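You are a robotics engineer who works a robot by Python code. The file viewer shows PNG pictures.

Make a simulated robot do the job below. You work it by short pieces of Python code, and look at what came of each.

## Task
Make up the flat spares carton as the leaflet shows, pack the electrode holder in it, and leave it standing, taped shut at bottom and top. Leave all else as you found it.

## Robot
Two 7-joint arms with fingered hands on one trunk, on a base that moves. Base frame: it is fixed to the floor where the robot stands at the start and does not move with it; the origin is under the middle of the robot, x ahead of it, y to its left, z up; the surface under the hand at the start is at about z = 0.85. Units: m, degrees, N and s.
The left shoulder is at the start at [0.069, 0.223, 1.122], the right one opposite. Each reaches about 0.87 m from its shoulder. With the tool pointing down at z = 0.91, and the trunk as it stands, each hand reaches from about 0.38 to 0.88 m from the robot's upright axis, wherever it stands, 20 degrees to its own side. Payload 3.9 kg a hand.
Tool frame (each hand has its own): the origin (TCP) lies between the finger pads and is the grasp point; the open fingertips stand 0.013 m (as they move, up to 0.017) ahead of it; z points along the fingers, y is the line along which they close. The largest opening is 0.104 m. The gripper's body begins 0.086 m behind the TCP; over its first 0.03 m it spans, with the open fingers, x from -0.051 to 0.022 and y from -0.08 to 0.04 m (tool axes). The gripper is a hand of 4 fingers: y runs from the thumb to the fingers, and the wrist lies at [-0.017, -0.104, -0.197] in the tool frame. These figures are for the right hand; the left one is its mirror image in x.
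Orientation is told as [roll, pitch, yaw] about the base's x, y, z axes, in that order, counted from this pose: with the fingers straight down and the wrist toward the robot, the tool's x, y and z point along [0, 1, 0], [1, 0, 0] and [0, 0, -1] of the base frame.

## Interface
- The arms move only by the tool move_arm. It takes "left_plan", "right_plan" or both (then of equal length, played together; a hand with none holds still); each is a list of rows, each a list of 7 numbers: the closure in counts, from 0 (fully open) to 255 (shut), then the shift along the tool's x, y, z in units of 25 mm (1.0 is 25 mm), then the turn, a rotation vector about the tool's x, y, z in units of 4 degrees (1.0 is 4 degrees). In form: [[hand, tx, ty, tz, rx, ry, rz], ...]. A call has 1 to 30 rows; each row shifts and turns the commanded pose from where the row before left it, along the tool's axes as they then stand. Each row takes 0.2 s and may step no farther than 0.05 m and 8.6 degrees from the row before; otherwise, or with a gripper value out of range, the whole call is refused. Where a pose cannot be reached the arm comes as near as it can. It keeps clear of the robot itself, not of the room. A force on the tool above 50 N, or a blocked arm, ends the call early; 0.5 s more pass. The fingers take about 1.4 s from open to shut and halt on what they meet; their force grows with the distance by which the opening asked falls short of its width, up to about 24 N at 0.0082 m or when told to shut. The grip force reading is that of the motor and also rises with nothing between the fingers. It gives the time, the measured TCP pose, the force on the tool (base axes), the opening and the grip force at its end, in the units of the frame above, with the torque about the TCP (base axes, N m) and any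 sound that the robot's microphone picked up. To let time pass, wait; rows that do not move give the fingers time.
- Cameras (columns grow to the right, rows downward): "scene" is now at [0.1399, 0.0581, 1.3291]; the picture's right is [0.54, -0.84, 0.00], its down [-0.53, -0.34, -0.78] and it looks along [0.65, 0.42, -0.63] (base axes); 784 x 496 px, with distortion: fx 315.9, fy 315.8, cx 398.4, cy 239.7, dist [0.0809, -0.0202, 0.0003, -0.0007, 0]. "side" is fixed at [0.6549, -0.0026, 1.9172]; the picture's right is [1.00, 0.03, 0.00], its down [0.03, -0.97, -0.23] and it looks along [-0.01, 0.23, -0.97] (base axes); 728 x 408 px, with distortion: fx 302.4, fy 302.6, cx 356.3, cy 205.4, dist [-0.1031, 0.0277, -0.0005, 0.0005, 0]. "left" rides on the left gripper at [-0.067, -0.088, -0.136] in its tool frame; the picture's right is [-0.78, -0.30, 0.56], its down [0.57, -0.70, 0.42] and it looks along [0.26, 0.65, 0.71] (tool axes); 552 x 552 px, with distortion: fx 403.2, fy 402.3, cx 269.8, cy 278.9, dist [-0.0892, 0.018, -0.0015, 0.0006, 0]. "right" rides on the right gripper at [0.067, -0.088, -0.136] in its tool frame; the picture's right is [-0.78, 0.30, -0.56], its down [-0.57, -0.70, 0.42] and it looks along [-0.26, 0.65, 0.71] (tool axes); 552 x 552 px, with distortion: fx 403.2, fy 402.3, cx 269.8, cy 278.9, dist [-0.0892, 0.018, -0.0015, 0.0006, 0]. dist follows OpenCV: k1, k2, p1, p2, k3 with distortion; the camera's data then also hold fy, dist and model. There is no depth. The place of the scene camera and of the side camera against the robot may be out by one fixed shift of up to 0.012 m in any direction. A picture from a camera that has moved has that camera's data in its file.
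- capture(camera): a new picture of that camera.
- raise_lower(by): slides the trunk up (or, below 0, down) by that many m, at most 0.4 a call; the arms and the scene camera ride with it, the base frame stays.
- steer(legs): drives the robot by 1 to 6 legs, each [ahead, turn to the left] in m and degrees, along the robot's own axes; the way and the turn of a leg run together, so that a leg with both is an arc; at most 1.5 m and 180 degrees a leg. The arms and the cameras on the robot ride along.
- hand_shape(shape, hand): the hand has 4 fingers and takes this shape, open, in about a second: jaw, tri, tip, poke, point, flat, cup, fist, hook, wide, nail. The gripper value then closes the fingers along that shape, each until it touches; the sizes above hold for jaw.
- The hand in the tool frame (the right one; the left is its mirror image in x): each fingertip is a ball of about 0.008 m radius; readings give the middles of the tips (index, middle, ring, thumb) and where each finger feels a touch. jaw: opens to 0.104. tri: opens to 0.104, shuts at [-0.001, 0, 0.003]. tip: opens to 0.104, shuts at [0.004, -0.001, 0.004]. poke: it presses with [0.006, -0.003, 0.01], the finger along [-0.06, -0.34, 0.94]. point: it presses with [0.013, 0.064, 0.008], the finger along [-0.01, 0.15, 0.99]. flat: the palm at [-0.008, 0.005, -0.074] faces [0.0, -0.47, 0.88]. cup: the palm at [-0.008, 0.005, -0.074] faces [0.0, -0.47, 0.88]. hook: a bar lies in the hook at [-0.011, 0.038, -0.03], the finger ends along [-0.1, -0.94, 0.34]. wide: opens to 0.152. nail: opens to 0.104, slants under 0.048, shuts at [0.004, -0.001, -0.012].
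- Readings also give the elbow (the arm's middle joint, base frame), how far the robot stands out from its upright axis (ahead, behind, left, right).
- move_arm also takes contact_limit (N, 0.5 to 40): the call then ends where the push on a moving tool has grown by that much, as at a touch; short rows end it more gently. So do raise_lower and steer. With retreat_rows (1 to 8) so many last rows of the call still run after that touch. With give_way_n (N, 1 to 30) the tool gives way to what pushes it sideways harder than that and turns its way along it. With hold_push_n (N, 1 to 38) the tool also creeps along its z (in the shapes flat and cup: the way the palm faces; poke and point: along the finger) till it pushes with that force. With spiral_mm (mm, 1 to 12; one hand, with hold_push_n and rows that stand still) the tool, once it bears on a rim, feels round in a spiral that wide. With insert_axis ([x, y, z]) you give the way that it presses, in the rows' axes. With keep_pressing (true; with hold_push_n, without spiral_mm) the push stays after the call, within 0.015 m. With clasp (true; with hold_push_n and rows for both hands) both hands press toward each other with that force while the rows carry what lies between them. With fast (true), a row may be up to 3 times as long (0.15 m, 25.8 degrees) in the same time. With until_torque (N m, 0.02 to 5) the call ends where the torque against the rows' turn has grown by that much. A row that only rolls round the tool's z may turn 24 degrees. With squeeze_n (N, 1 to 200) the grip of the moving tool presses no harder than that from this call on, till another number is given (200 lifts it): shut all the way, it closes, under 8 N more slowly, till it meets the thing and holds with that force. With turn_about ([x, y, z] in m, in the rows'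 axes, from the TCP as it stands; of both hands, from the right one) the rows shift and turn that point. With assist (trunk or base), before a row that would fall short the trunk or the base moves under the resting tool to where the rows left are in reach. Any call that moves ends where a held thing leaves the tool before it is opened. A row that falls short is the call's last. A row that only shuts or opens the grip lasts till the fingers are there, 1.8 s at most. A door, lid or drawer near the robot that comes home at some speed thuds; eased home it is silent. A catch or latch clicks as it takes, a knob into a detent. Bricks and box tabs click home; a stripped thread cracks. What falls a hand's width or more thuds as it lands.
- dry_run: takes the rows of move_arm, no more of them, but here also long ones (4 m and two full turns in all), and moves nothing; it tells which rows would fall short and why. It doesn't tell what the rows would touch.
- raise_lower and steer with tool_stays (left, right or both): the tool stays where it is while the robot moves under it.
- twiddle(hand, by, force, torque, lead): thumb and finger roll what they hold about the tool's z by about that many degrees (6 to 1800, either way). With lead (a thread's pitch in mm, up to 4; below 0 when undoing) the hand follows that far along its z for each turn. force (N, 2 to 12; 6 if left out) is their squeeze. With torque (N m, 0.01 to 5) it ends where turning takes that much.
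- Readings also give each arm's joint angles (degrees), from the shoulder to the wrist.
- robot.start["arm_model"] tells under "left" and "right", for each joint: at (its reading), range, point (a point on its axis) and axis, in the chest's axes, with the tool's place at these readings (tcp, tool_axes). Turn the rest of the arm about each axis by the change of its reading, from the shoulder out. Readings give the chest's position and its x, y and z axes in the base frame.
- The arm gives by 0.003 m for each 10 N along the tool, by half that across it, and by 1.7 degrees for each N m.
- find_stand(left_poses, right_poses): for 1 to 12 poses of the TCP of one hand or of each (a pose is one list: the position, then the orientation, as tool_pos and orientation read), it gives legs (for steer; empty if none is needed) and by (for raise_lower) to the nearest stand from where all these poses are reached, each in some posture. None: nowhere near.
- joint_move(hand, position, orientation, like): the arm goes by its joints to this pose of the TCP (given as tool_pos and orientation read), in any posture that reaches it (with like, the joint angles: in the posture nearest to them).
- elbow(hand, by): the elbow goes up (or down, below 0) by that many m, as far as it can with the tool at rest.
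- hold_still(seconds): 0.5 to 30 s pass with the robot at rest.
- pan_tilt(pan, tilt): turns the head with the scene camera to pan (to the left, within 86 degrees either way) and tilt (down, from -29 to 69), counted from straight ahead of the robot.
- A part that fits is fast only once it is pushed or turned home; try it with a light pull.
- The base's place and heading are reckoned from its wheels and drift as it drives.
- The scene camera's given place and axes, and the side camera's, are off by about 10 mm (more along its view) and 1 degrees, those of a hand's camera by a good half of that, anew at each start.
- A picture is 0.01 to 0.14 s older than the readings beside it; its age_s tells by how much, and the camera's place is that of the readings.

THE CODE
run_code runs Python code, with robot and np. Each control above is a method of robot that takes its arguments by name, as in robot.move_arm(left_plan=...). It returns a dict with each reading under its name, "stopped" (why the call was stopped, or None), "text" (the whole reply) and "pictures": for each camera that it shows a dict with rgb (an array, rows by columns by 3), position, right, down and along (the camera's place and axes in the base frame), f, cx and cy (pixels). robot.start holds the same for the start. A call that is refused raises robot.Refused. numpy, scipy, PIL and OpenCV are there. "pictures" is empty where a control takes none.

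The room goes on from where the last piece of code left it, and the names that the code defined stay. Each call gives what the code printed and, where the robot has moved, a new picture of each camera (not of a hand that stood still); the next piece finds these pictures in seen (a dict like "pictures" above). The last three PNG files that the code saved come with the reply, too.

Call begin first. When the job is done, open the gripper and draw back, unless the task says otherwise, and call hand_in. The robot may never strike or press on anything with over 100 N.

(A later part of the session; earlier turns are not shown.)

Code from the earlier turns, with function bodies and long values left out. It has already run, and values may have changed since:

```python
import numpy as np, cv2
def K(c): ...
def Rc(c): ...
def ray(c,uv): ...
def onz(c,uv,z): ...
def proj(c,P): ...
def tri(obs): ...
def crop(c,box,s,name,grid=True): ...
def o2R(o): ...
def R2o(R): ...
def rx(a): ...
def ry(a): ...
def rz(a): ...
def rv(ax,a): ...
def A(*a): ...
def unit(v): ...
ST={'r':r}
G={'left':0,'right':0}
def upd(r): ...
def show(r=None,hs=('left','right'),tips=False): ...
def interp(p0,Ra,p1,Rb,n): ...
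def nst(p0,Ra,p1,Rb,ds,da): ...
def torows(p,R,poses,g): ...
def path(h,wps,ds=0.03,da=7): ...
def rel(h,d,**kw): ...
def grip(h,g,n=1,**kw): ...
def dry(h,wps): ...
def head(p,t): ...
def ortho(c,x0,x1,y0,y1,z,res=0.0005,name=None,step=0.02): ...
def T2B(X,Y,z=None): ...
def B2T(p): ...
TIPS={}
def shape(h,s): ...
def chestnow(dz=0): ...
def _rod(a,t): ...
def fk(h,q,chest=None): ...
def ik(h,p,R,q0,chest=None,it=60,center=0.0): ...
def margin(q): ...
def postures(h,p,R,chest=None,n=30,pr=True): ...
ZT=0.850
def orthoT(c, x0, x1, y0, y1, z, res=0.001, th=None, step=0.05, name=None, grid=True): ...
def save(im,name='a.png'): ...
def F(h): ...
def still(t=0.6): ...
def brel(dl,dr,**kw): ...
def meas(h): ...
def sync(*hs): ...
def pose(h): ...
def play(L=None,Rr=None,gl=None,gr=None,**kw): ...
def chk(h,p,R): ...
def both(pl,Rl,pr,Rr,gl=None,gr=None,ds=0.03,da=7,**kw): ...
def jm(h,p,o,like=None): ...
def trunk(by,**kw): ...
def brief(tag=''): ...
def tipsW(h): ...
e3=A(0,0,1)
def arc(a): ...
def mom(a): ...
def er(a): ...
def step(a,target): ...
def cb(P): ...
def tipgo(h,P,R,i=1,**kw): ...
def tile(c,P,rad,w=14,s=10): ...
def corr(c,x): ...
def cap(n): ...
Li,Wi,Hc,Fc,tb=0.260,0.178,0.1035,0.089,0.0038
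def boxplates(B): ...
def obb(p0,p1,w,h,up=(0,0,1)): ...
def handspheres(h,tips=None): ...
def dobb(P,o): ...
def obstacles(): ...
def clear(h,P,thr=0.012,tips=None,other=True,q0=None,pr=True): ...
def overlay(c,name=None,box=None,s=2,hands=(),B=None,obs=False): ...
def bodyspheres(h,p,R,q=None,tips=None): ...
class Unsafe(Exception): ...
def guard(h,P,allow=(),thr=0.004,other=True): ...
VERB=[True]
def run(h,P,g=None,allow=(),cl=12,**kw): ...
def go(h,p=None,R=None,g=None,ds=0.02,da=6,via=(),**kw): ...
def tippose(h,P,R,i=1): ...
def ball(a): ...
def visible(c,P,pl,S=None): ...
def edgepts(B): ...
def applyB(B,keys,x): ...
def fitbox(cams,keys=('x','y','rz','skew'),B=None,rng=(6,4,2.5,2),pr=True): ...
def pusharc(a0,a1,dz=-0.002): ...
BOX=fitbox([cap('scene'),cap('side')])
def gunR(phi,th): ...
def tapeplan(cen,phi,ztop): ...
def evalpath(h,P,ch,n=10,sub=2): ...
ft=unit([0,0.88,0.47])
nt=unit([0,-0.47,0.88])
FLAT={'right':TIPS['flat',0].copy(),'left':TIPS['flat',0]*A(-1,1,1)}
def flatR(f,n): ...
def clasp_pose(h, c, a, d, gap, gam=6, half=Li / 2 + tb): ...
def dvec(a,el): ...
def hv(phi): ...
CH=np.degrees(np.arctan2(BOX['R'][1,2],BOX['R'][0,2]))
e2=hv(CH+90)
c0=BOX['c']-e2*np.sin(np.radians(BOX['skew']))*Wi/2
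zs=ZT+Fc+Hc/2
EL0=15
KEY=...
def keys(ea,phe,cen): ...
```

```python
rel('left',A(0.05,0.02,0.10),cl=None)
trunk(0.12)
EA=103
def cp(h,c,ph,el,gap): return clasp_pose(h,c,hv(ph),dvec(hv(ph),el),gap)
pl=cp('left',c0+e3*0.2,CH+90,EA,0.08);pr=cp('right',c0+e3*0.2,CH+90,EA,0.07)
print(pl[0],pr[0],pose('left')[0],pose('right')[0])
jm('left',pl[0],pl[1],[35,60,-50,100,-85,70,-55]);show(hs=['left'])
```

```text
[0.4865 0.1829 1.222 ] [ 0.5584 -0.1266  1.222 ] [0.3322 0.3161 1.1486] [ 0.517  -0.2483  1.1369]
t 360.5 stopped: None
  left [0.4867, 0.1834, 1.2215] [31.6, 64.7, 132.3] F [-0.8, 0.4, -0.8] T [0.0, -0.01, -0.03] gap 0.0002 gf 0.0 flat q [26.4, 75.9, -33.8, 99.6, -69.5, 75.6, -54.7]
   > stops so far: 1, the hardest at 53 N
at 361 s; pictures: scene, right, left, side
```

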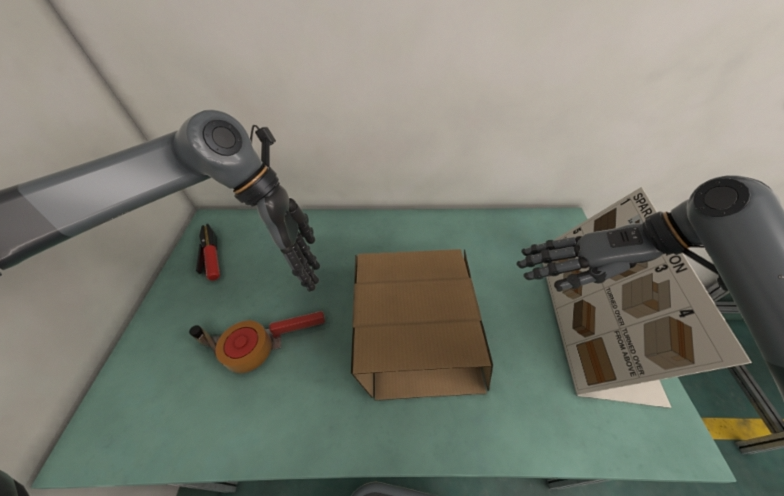

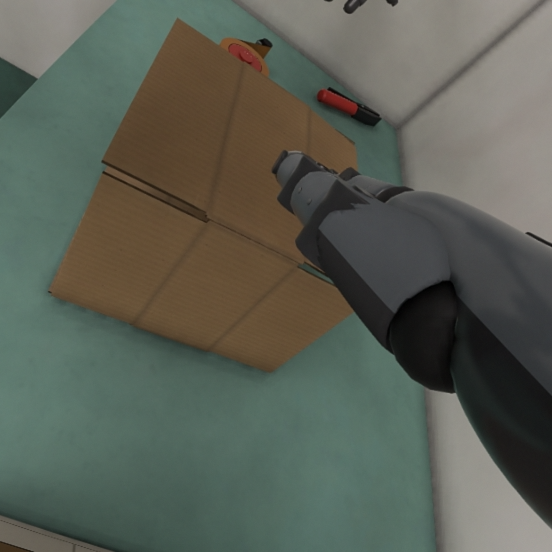

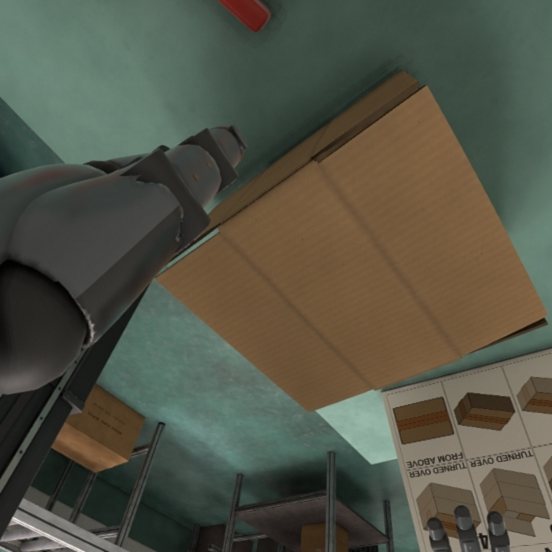

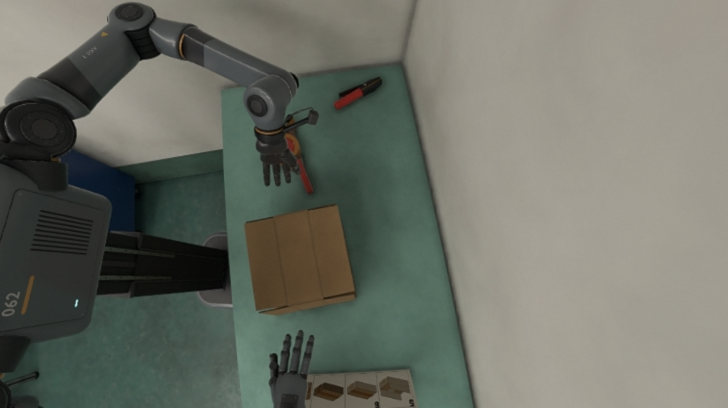

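```python
rel('right',A(0,0,0.10),cl=None)
jm('right',pr[0]+e3*0.03,pr[1],[55,45,-60,70,-72,80,-80])
def run2(PL,PR,gl=None,gr=None,allow=(),cl=12,**kw):
    guard('left',PL,allow,other=False);guard('right',PR,allow,other=False)
    ql,qr=ST['r']['left_joint angles'],ST['r']['right_joint angles'];dm=9
    for a,b in zip(PL,PR):
        ql=ik('left',*a,ql,it=12)[0];qr=ik('right',*b,qr,it=12)[0]
        n1,P1,r1=bodyspheres('left',*a,ql);n2,P2,r2=bodyspheres('right',*b,qr)
        D=np.linalg.norm(P1[:,None]-P2[None],axis=2)-r1[:,None]-r2[None]
        if D.min()<dm: dm=D.min();ij=np.unravel_index(D.argmin(),D.shape);who=(n1[ij[0]],n2[ij[1]])
    if dm<0.005: raise Unsafe('hands meet %.3f %s'%(dm,who))
    if cl and 'contact_limit' not in kw: kw['contact_limit']=cl
    r=play(PL,PR,gl,gr,**kw);chk('left',*PL[-1]);chk('right',*PR[-1]);return r
def both(pl,Rl,pr,Rr,gl=None,gr=None,ds=0.02,da=6,**kw):
    T={}
    for h,p,R in (('left',pl,Rl),('right',pr,Rr)):
        p0,R_=pose(h);p=p0 if p is None else np.array(p,float);R=R_ if R is None else (o2R(R) if np.ndim(R)==1 else R);T[h]=(p0,R_,p,R)
    n=max(nst(*T[h],ds,da) for h in T)
    return run2(interp(*T['left'],n),interp(*T['right'],n),gl,gr,**kw)
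VERB[0]=True
both(*cp('left',c0,CH+90,EA,0.045),*cp('right',c0,CH+90,EA,0.02));still();brief();show()
```

```text
l p[0.5113 0.0578 1.021 ] F[ 0.2 -0.2 -0.2] r p[ 0.5256 -0.1737  1.022 ] F[-0.   0.1 -0.1] 
t 377.6 stopped: None
  left [0.4927, 0.1483, 1.021] [31.6, 64.7, 132.3] F [0.5, -0.2, -0.3] T [-0.01, 0.02, 0.04] gap 0.0002 gf 0.1 flat q [23.7, 54.9, -47.3, 79.0, -82.2, 62.5, -67.0]
  right [0.5482, -0.0769, 1.022] [-31.7, 64.5, -106.2] F [0.3, -0.3, 0.6] T [0.01, -0.01, -0.01] gap 0.0 gf 0.0 flat q [51.4, 36.4, -71.1, 46.3, -69.1, 74.1, -93.0]
   > left_mean force: [0.19, -0.15, -0.22]
   > right_mean force: [-0.02, 0.1, -0.14]
   > stops so far: 1, the hardest at 53 N
at 378 s; pictures: scene, right, left, side
```

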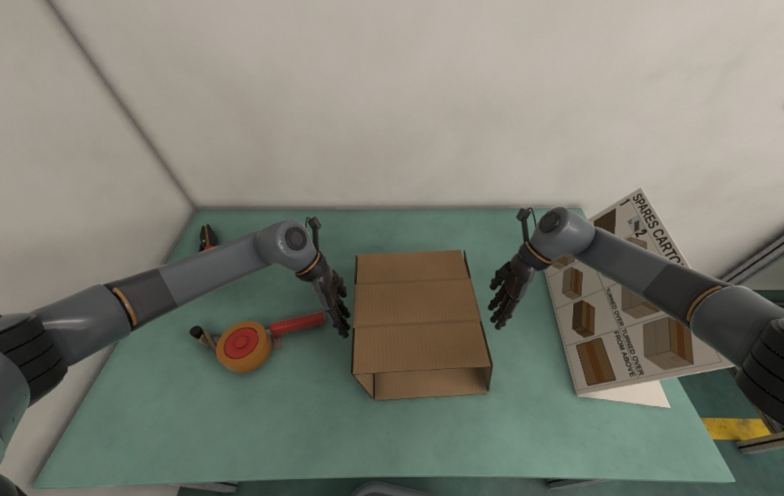

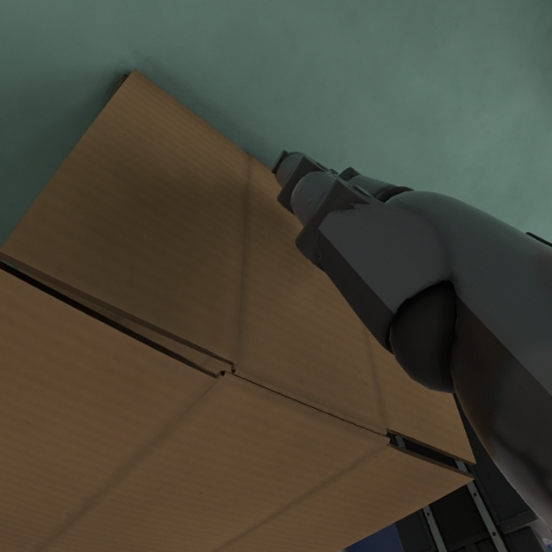

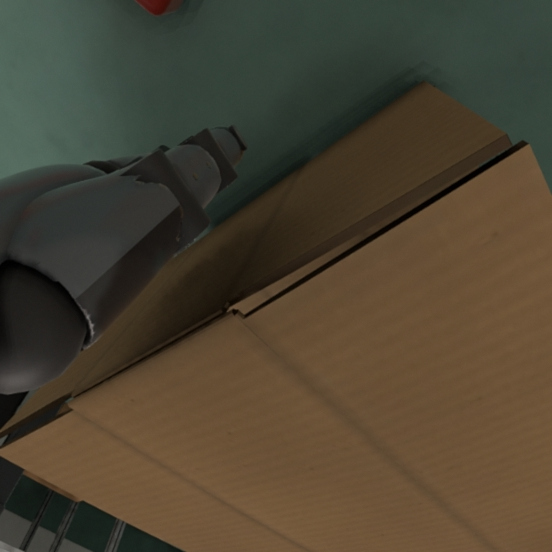

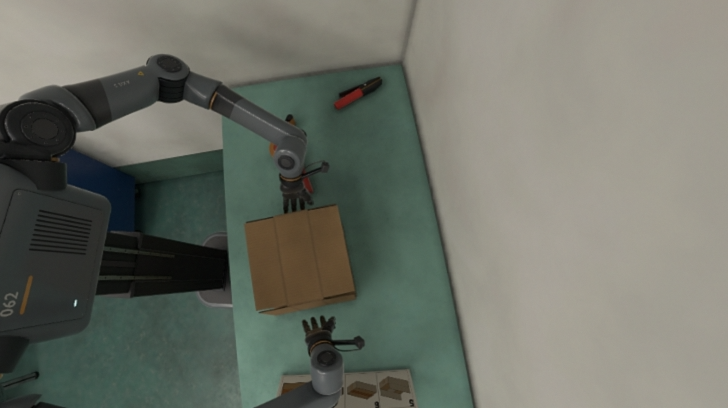

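```python
ANY=(('*','wall ,flap'),)
VERB[0]=False
both(*cp('left',c0,CH+90,EA,0.003),*cp('right',c0,CH+90,EA,0.003),ds=0.005,allow=ANY,cl=6);still();brief()
gap=0.003
for i in range(9):
    gap-=0.001
    both(*cp('left',c0,CH+90,EA,gap),*cp('right',c0,CH+90,EA,gap),allow=ANY,cl=None);still();brief('%.3f'%gap)
    if (F('left')-F('right'))@e2/2>4.5: break
show()
BOX['skew']=0;BOX['c']=c0.copy()
c=cap('scene');BOX=fitbox([c,cap('side')]);overlay(c,'a.png',(300,210,560,420),4)
```

```text
l p[0.5125 0.0158 1.0222] F[0.  0.8 0. ] r p[ 0.5252 -0.1568  1.0211] F[0.4 0.5 0.2] 
0.002 l p[0.5142 0.0148 1.0218] F[0.3 0.6 0.2] r p[ 0.5241 -0.1555  1.0205] F[ 0.  -0.1 -0.4] 
0.001 l p[0.5142 0.0145 1.0227] F[0.2 0.2 0.2] r p[ 0.5243 -0.1548  1.0217] F[-0.5  0.2 -0.3] 
0.000 l p[0.5142 0.0139 1.0222] F[-0.4 -0.   0. ] r p[ 0.5251 -0.1535  1.0219] F[-0.   0.1 -0. ] 
-0.001 l p[0.514  0.0136 1.0224] F[0.1 0.3 0.3] r p[ 0.5265 -0.1541  1.0206] F[-0.2 -0.6 -0.4] 
-0.002 l p[0.5148 0.0118 1.021 ] F[-0.3  1.3 -0.2] r p[ 0.5256 -0.1542  1.0207] F[ 0.2 -0.6  0. ] 
-0.003 l p[0.5142 0.0118 1.0234] F[-0.2  1.8 -0.3] r p[ 0.5244 -0.1507  1.0219] F[ 0.3 -1.5 -0.5] 
-0.004 l p[0.5145 0.0118 1.0231] F[-0.1  2.7 -0.3] r p[ 0.5244 -0.1509  1.0219] F[ 0.1 -2.7 -1.2] 
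-0.005 l p[0.5153 0.0112 1.022 ] F[-0.3  4.1  0.4] r p[ 0.5253 -0.1498  1.022 ] F[ 0.5 -4.  -0.4] 
-0.006 l p[0.5153 0.0099 1.0217] F[0.4 4.5 0.6] r p[ 0.5245 -0.1519  1.0221] F[-0.1 -4.5 -0.5] 
t 391.4 stopped: None
  left [0.5052, 0.1019, 1.0217] [30.5, 63.7, 130.9] F [-0.7, 5.9, 0.7] T [0.44, 0.08, -0.15] gap 0.0001 gf 0.1 flat q [28.5, 49.8, -50.4, 77.9, -86.2, 61.9, -60.5]
  right [0.5432, -0.0557, 1.0221] [-30.9, 63.9, -105.2] F [0.6, -4.1, -1.3] T [-0.31, -0.08, 0.13] gap 0.0001 gf 0.0 flat q [52.0, 35.2, -71.7, 48.3, -70.3, 72.7, -89.7]
   > left_mean force: [-0.46, 4.54, 0.62]
   > left_touch: [[-0.0175, 0.0926, -0.0171], [0.0107, 0.1034, -0.0143], -, -]
   > right_mean force: [0.74, -4.49, -0.52]
   > right_touch: [[0.0171, 0.0934, -0.0188], [-0.0107, 0.1038, -0.0138], [-0.0393, 0.0958, -0.0173], -]
   > stops so far: 1, the hardest at 53 N
box c [ 0.49   -0.073   0.9428] skew -0.3 a [-0.051  0.999  0.   ] c [0.999 0.051 0.   ] n [174, 146] med 0.41 {}
at 391 s; pictures: scene, right, left, side, a.png
```

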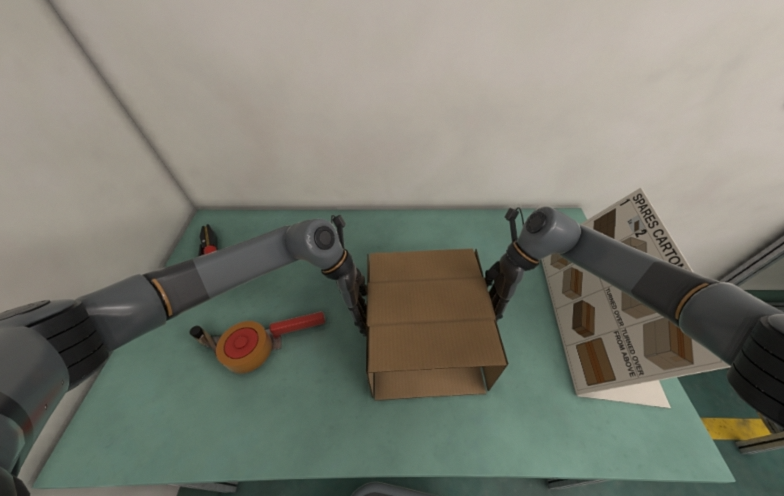

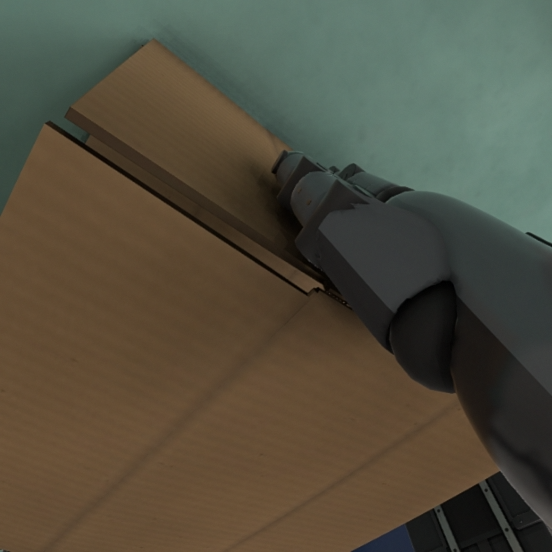

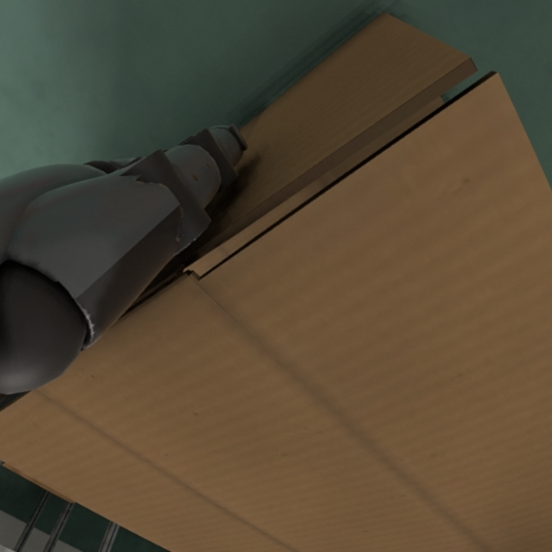

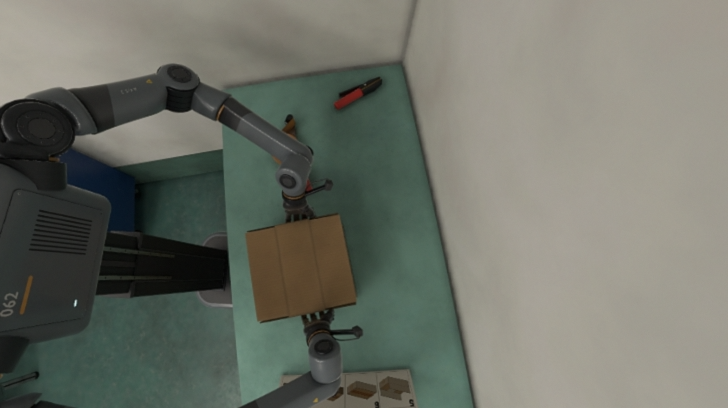

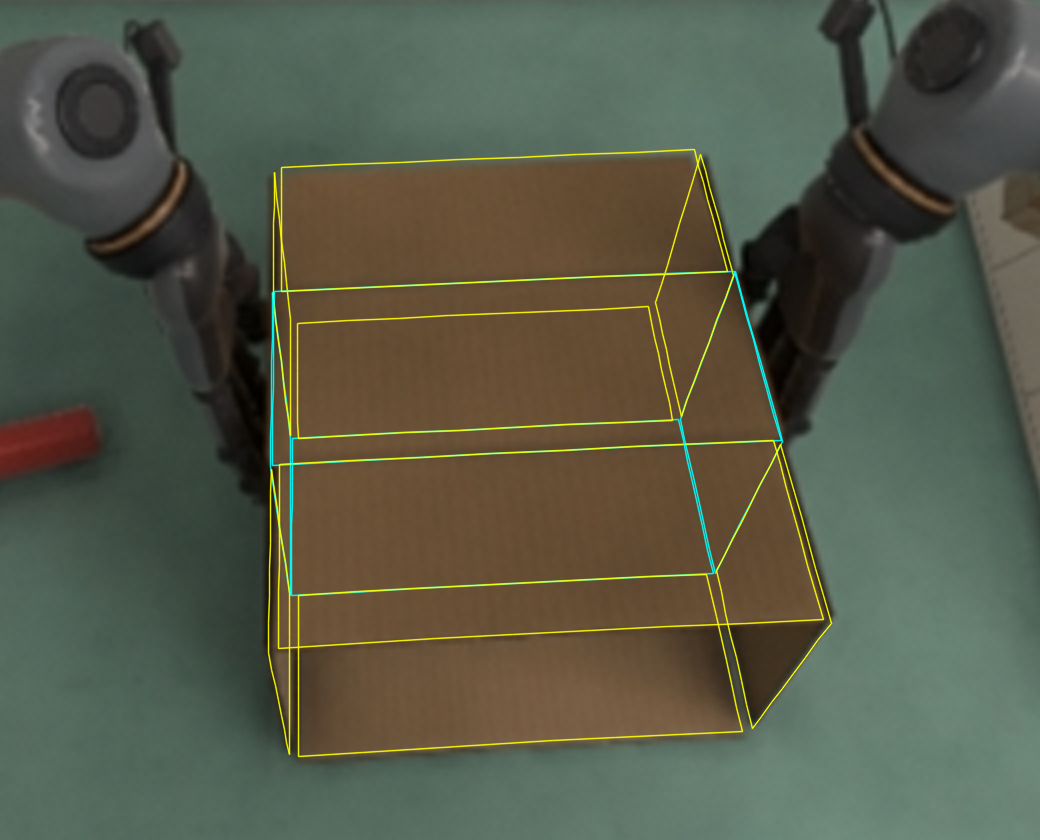

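```python
gap=-0.007
both(*cp('left',c0,CH+90,EA,gap),*cp('right',c0,CH+90,EA,gap),allow=ANY,cl=None)
def carrypaths(keys,ds=0.012,da=3.5):
    c,R=BOX['c'],BOX['R'];B=[]
    for c1,R1 in keys:
        B+=interp(c,R,np.array(c1,float),R1,nst(c,R,np.array(c1,float),R1,ds,da));c,R=np.array(c1,float),R1
    out={}
    for h in ('left','right'):
        p,Rh=pose(h);pl_=BOX['R'].T@(p-BOX['c']);Rl=BOX['R'].T@Rh
        out[h]=[(cb_+Rb@pl_,Rb@Rl) for cb_,Rb in B]
    return out,B
def carry(keys,**kw):
    P,B=carrypaths(keys,kw.pop('ds',0.012),kw.pop('da',3.5))
    r=run2(P['left'],P['right'],allow=ANY,**kw)
    if not r['stopped']: BOX['c'],BOX['R']=B[-1]
    still();brief();return r
def drycarry(keys):
    P,B=carrypaths(keys,0.04,8)
    for h in P: print(h,len(B),robot.dry_run(**{h+'_plan':torows(*pose(h),P[h],G[h])})['text'].split('\n')[:-1])
Rb0=BOX['R'].copy();a0=np.degrees(np.arctan2(Rb0[1,0],Rb0[0,0]))
def RB(ph,rot): return rz(ph-a0)@rv(Rb0[:,0],-rot)@Rb0
K1=[(BOX['c']+A(0.02,0.0,0.092),Rb0)]
K2=[(BOX['c']+A(0.03,0.0,0.092),RB(95,45)),(A(0.54,0,zs+0.04),RB(90,75)),(A(0.54,0,zs+0.03),RB(88,90))]
K3=[(A(0.56,0,zs+0.025),RB(70,90)),(A(0.56,0,zs+0.02),RB(50,90))]
drycarry(K1+K2+K3)
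carry(K1,cl=None)
```

```text
left 21 ['every row is in reach']
right 21 ['every row is in reach']
 l p[0.534  0.0055 1.1128] F[-0.5  6.4 -1.1] r p[ 0.5448 -0.155   1.1129] F[ 0.4 -6.2 -0.6]
at 395 s; pictures: scene, right, left, side
```

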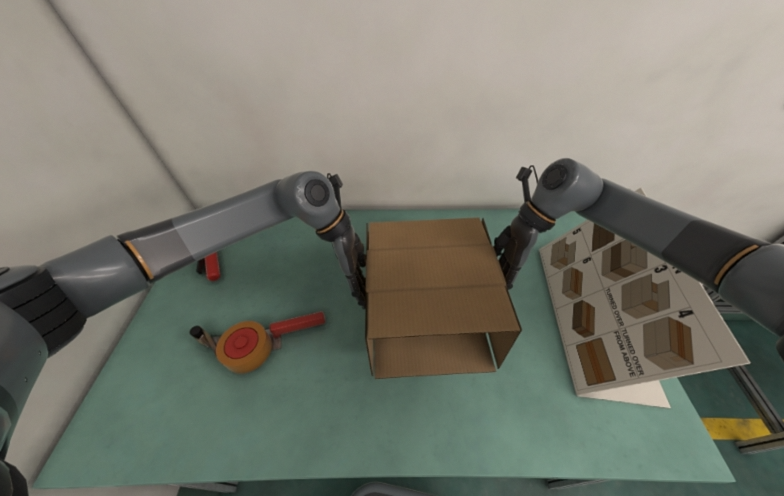

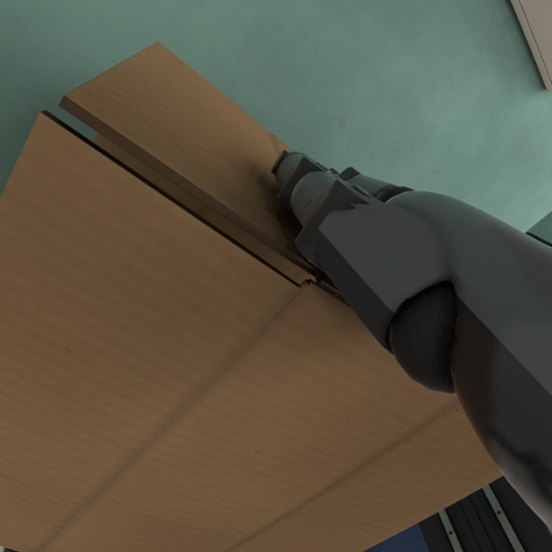

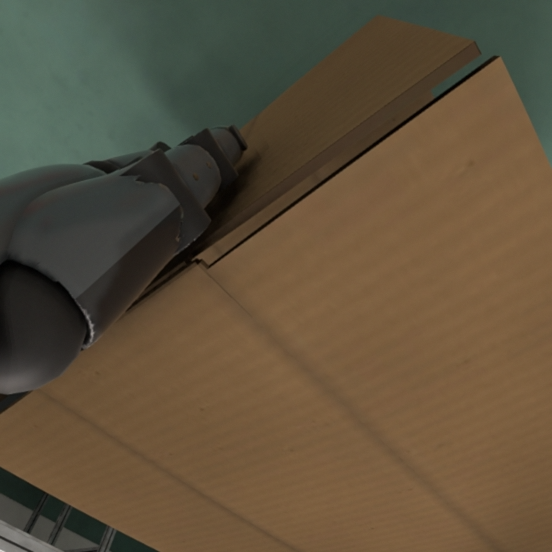

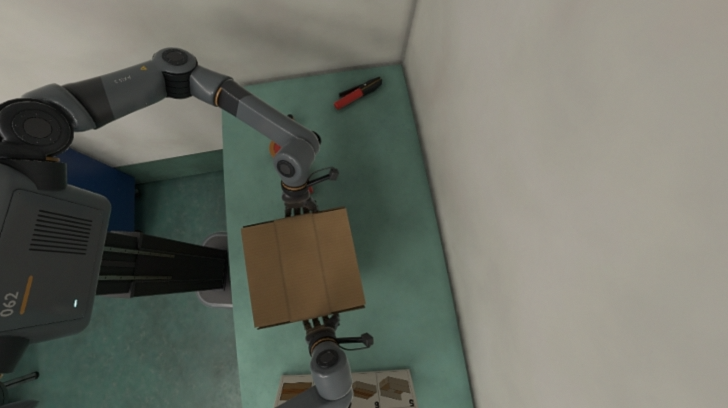

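```python
BOX=fitbox([cap('scene'),cap('side')],keys=('skew','z'))
carry(K2[:1],cl=None,ds=0.008,da=2.5)
if -F('right')@BOX['R'][:,0]>2.5: carry(K2[1:],cl=None,ds=0.008,da=2.5)
show()
c=cap('scene');B=fitbox([c,cap('side')],keys=('x','y','z','rx','ry','rz','skew'));overlay(c,'a.png',(260,160,560,420),4,B=B)
```

```text
box c [ 0.5097 -0.0766  1.0357] skew 0.1 a [-0.051  0.999  0.   ] c [0.999 0.051 0.   ] n [172, 145] med 0.57 {}
!! right err 0.0051 1.4
 l p[0.4935 0.0051 1.1104] F[ 0.6  6.3 -0.5] r p[ 0.4793 -0.1547  1.1103] F[-0.4 -6.1 -0.7] 
!! left err 0.0059 1.5
 l p[ 0.4713 -0.0001  1.0501] F[ 1.   5.2 -0.9] r p[ 0.4405 -0.157   1.0484] F[-1.3 -4.9 -0.6] 
t 405.8 stopped: None
  left [0.4637, 0.0842, 1.0501] [-84.5, 12.0, 21.4] F [0.1, 5.0, -0.3] T [0.05, 0.03, 0.42] gap 0.0 gf 0.0 flat q [-5.0, 46.8, -37.4, 96.2, -149.4, -14.1, -79.0]
  right [0.4615, -0.0757, 1.0484] [84.7, 11.9, -25.6] F [0.7, -4.7, -0.8] T [-0.11, 0.12, -0.38] gap 0.0001 gf 0.1 flat q [-11.5, 39.1, -30.8, 98.3, -156.7, -10.4, -79.0]
   > left_mean force: [0.1, 5.3, -0.86]
   > left_touch: [[-0.0155, 0.093, -0.0186], [0.0113, 0.1033, -0.0131], -, -]
   > right_mean force: [-0.4, -5.04, -0.63]
   > right_touch: [[0.0171, 0.0954, -0.0211], [-0.0111, 0.105, -0.016], [-0.0388, 0.0958, -0.0193], -]
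   > stops so far: 1, the hardest at 53 N
box c [ 0.5302 -0.0985  1.0222] skew 2.8 a [0.19  0.982 0.016] c [ 0.029 -0.021  0.999] n [221, 277] med 0.49 {}
at 406 s; pictures: scene, right, left, side, a.png
```

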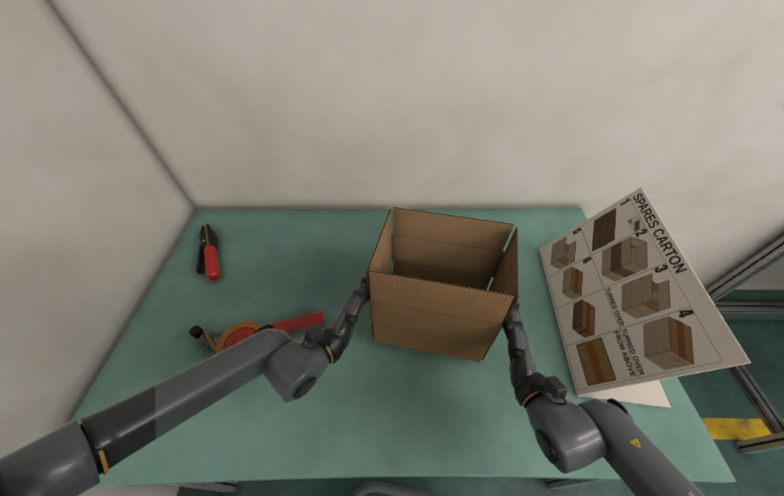

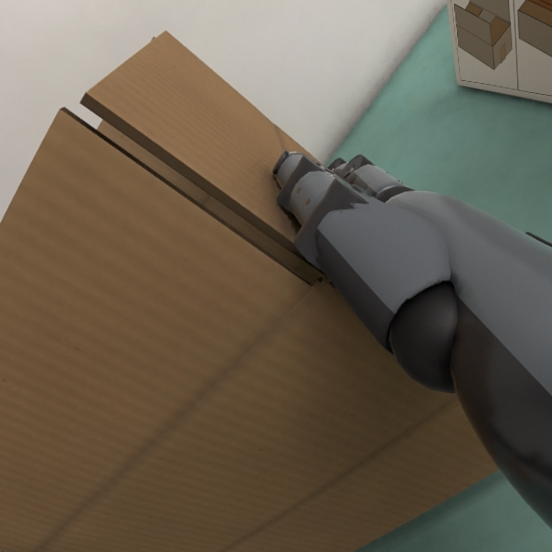

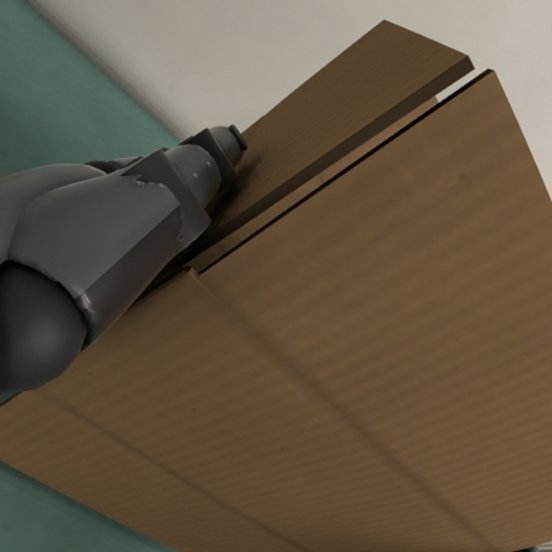

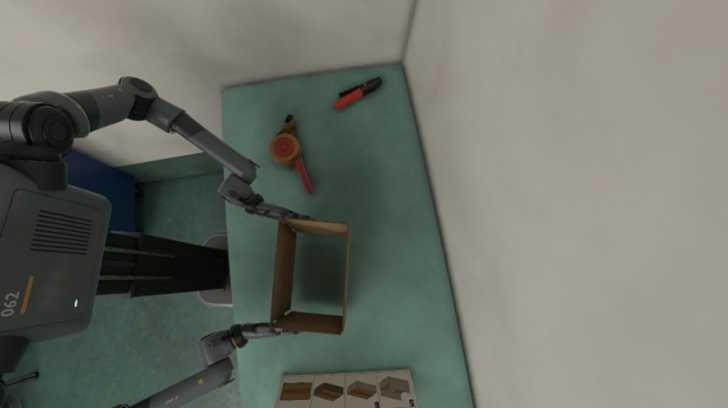

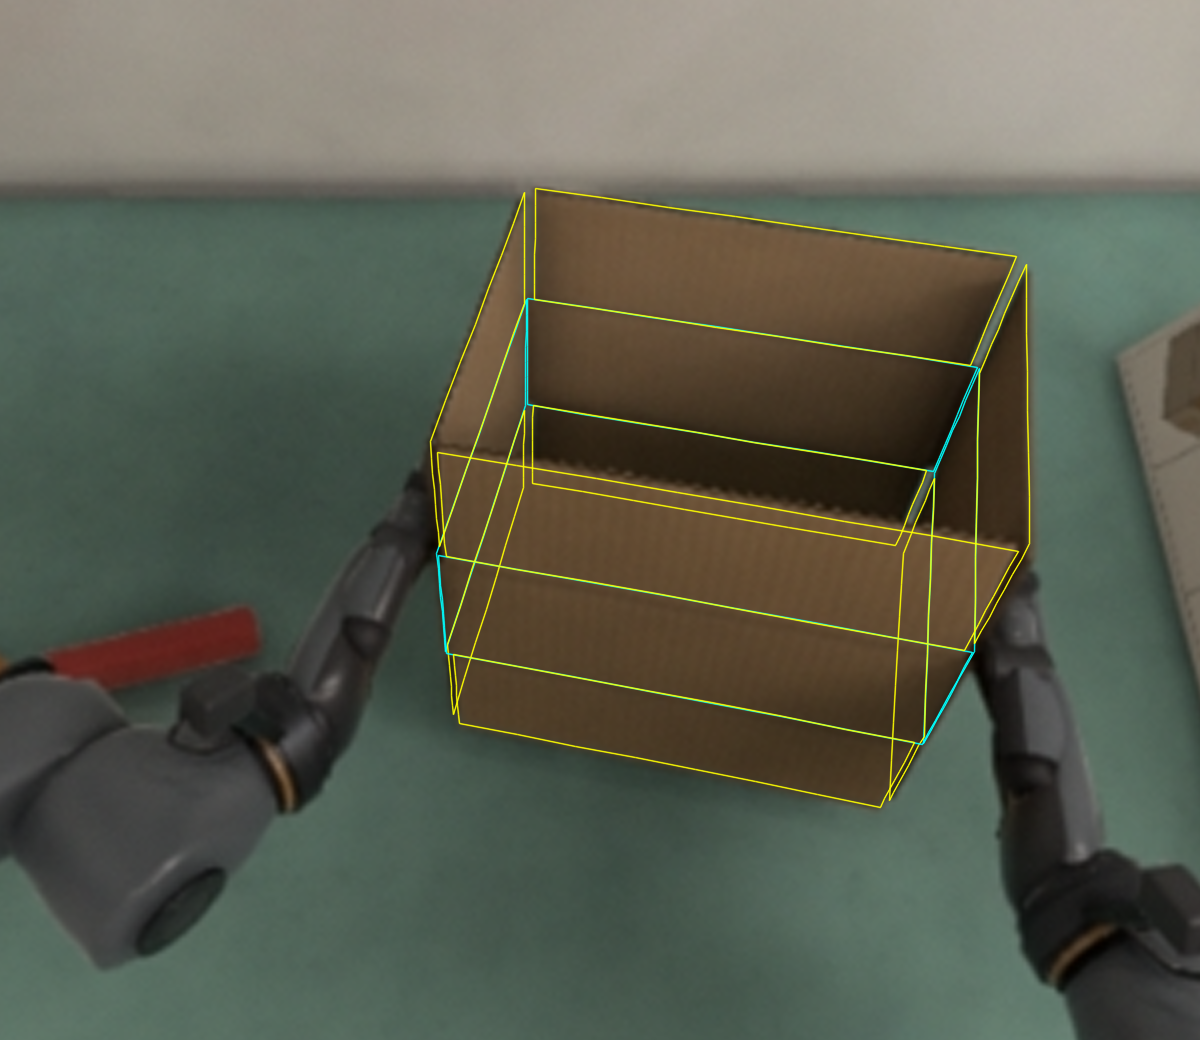

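```python
BOX=B
def upR(ph): a=hv(ph);return np.c_[a,np.cross(e3,a),e3]
print(BOX['R'],upR(88))
K3=[(A(0.56,0,zs+0.025),upR(70)),(A(0.56,0,zs+0.02),upR(50))]
drycarry(K3)
carry(K3,cl=None,ds=0.008,da=2.5);show()
c=cap('scene');BOX=fitbox([c,cap('side')],keys=('x','y','z','rx','ry','rz','skew'))
```

```text
[[ 0.0116 -0.9994  0.0322]
 [ 0.9998  0.0111 -0.0159]
 [ 0.0155  0.0324  0.9994]] [[ 0.0349 -0.9994  0.    ]
 [ 0.9994  0.0349  0.    ]
 [ 0.      0.      1.    ]]
left 6 ['every row is in reach']
right 6 ['every row is in reach']
 l p[0.5681 0.0143 1.0335] F[ 5.3  4.2 -1.1] r p[ 0.4437 -0.0877  1.0361] F[-5.3 -3.9 -0.1] 
t 411.9 stopped: None
  left [0.5564, 0.1157, 1.0335] [-85.9, 10.9, -17.8] F [3.2, 5.5, -1.6] T [0.1, -0.04, 0.52] gap 0.096 gf 0.0 flat q [53.4, 38.0, -98.0, 38.0, -153.5, -65.1, -37.8]
  right [0.4522, -0.007, 1.0361] [84.8, 9.9, -65.1] F [-4.6, -4.4, -0.9] T [-0.05, 0.08, -0.47] gap 0.0001 gf 0.0 flat q [-6.7, 12.8, -57.8, 78.9, -88.9, -65.2, -151.7]
   > left_mean force: [4.47, 5.07, -1.09]
   > left_touch: [[-0.0157, 0.0928, -0.0181], [0.0105, 0.1028, -0.0141], [0.0394, 0.0942, -0.0181], -]
   > right_mean force: [-4.55, -4.83, -0.13]
   > right_touch: [[0.0166, 0.0942, -0.0191], [-0.0109, 0.1043, -0.014], [-0.0394, 0.0954, -0.0182], -]
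   > stops so far: 1, the hardest at 53 N
box c [ 0.5542 -0.102   1.0068] skew 4.2 a [0.769 0.639 0.003] c [ 0.02  -0.028  0.999] n [168, 257] med 0.48 {}
at 412 s; pictures: scene, right, left, side
```

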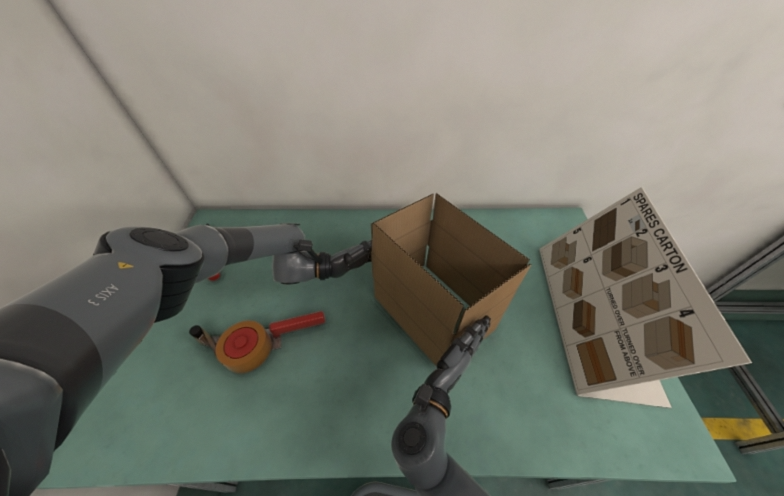

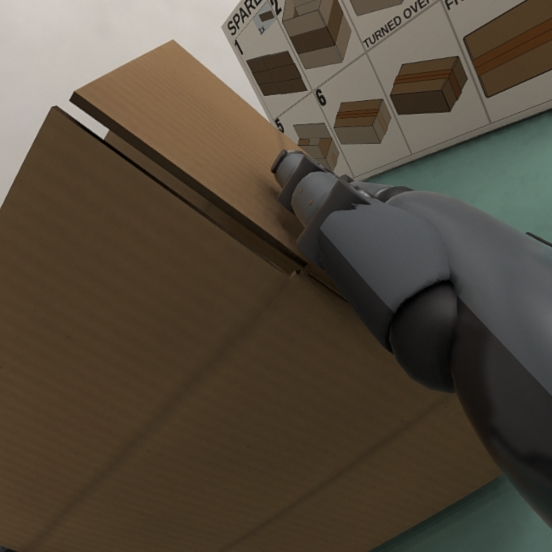

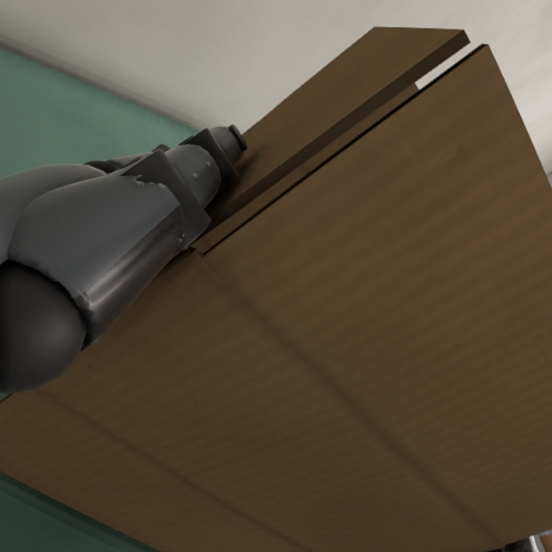

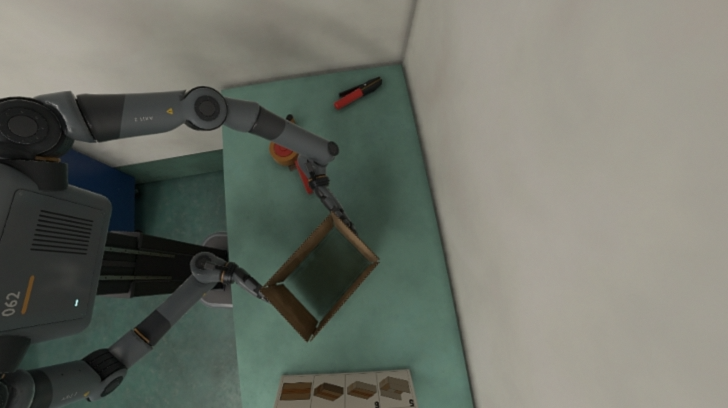

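```python
ph=np.degrees(np.arctan2(BOX['R'][1,0],BOX['R'][0,0]))
carry([(A(*BOX['c'][:2],zs+0.004),upR(ph))],cl=None,ds=0.004,da=1)
for i in range(6):
    carry([(BOX['c']-e3*0.0012,BOX['R'])],cl=None)
    if (F('left')+F('right'))[2]>-0.2: break
a=BOX['R'][:,0]
both(pose('left')[0]+a*0.025,None,pose('right')[0]-a*0.025,None,ds=0.004,allow=ANY,cl=None);still(1.0)
BOX['c'][2]=zs;BOX['R']=upR(ph)
c=cap('scene');BOX=fitbox([c,cap('side')],keys=('x','y','rz','skew')+tuple((1,s_) for s_ in('a+','a-','b+','b-')));overlay(c,'a.png',(320,170,580,410),4)
```

```text
l p[0.5673 0.0142 1.021 ] F[ 4.4  4.  -0.9] r p[ 0.4436 -0.0858  1.0211] F[-5.1 -3.8 -0.4] 
 l p[0.5679 0.0145 1.0183] F[5.9 4.7 0. ] r p[ 0.4438 -0.0857  1.0199] F[-5.3 -4.2 -0.2] 
 l p[0.5683 0.0152 1.0179] F[5.5 4.6 0.2] r p[ 0.442  -0.0859  1.0186] F[-5.8 -4.9 -1.1] 
 l p[0.5677 0.014  1.0162] F[ 4.7  3.7 -0.7] r p[ 0.4439 -0.0849  1.0177] F[-4.4 -3.5 -0.6] 
!! left err 0.0055 1.2
 l p[0.5678 0.0152 1.0147] F[5.5 4.  0. ] r p[ 0.4422 -0.0862  1.0169] F[-4.8 -4.5 -0.6] 
 l p[0.5674 0.0127 1.0146] F[4.  3.3 1.6] r p[ 0.4434 -0.0859  1.0154] F[-5.5 -4.1  0.8] 
STOP: None ['left hand out of reach, approached as far as the arm can: row 4 (row 4: joint 5 at its end (1 is at the shoulder); short by 0.005 m and 0.0 degrees)']
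!! left err 0.0168 0.4
!! right err 0.0113 0.1
box c [ 0.5526 -0.1021  0.9907] skew 3.2 a [0.775 0.632 0.   ] c [0. 0. 1.] n [209, 298] med 0.57 {(1, 'a+'): np.float64(2.0), (1, 'a-'): np.float64(-3.7), (1, 'b+'): np.float64(3.8), (1, 'b-'): np.float64(0.9)}
at 423 s; pictures: scene, right, left, side, a.png
```

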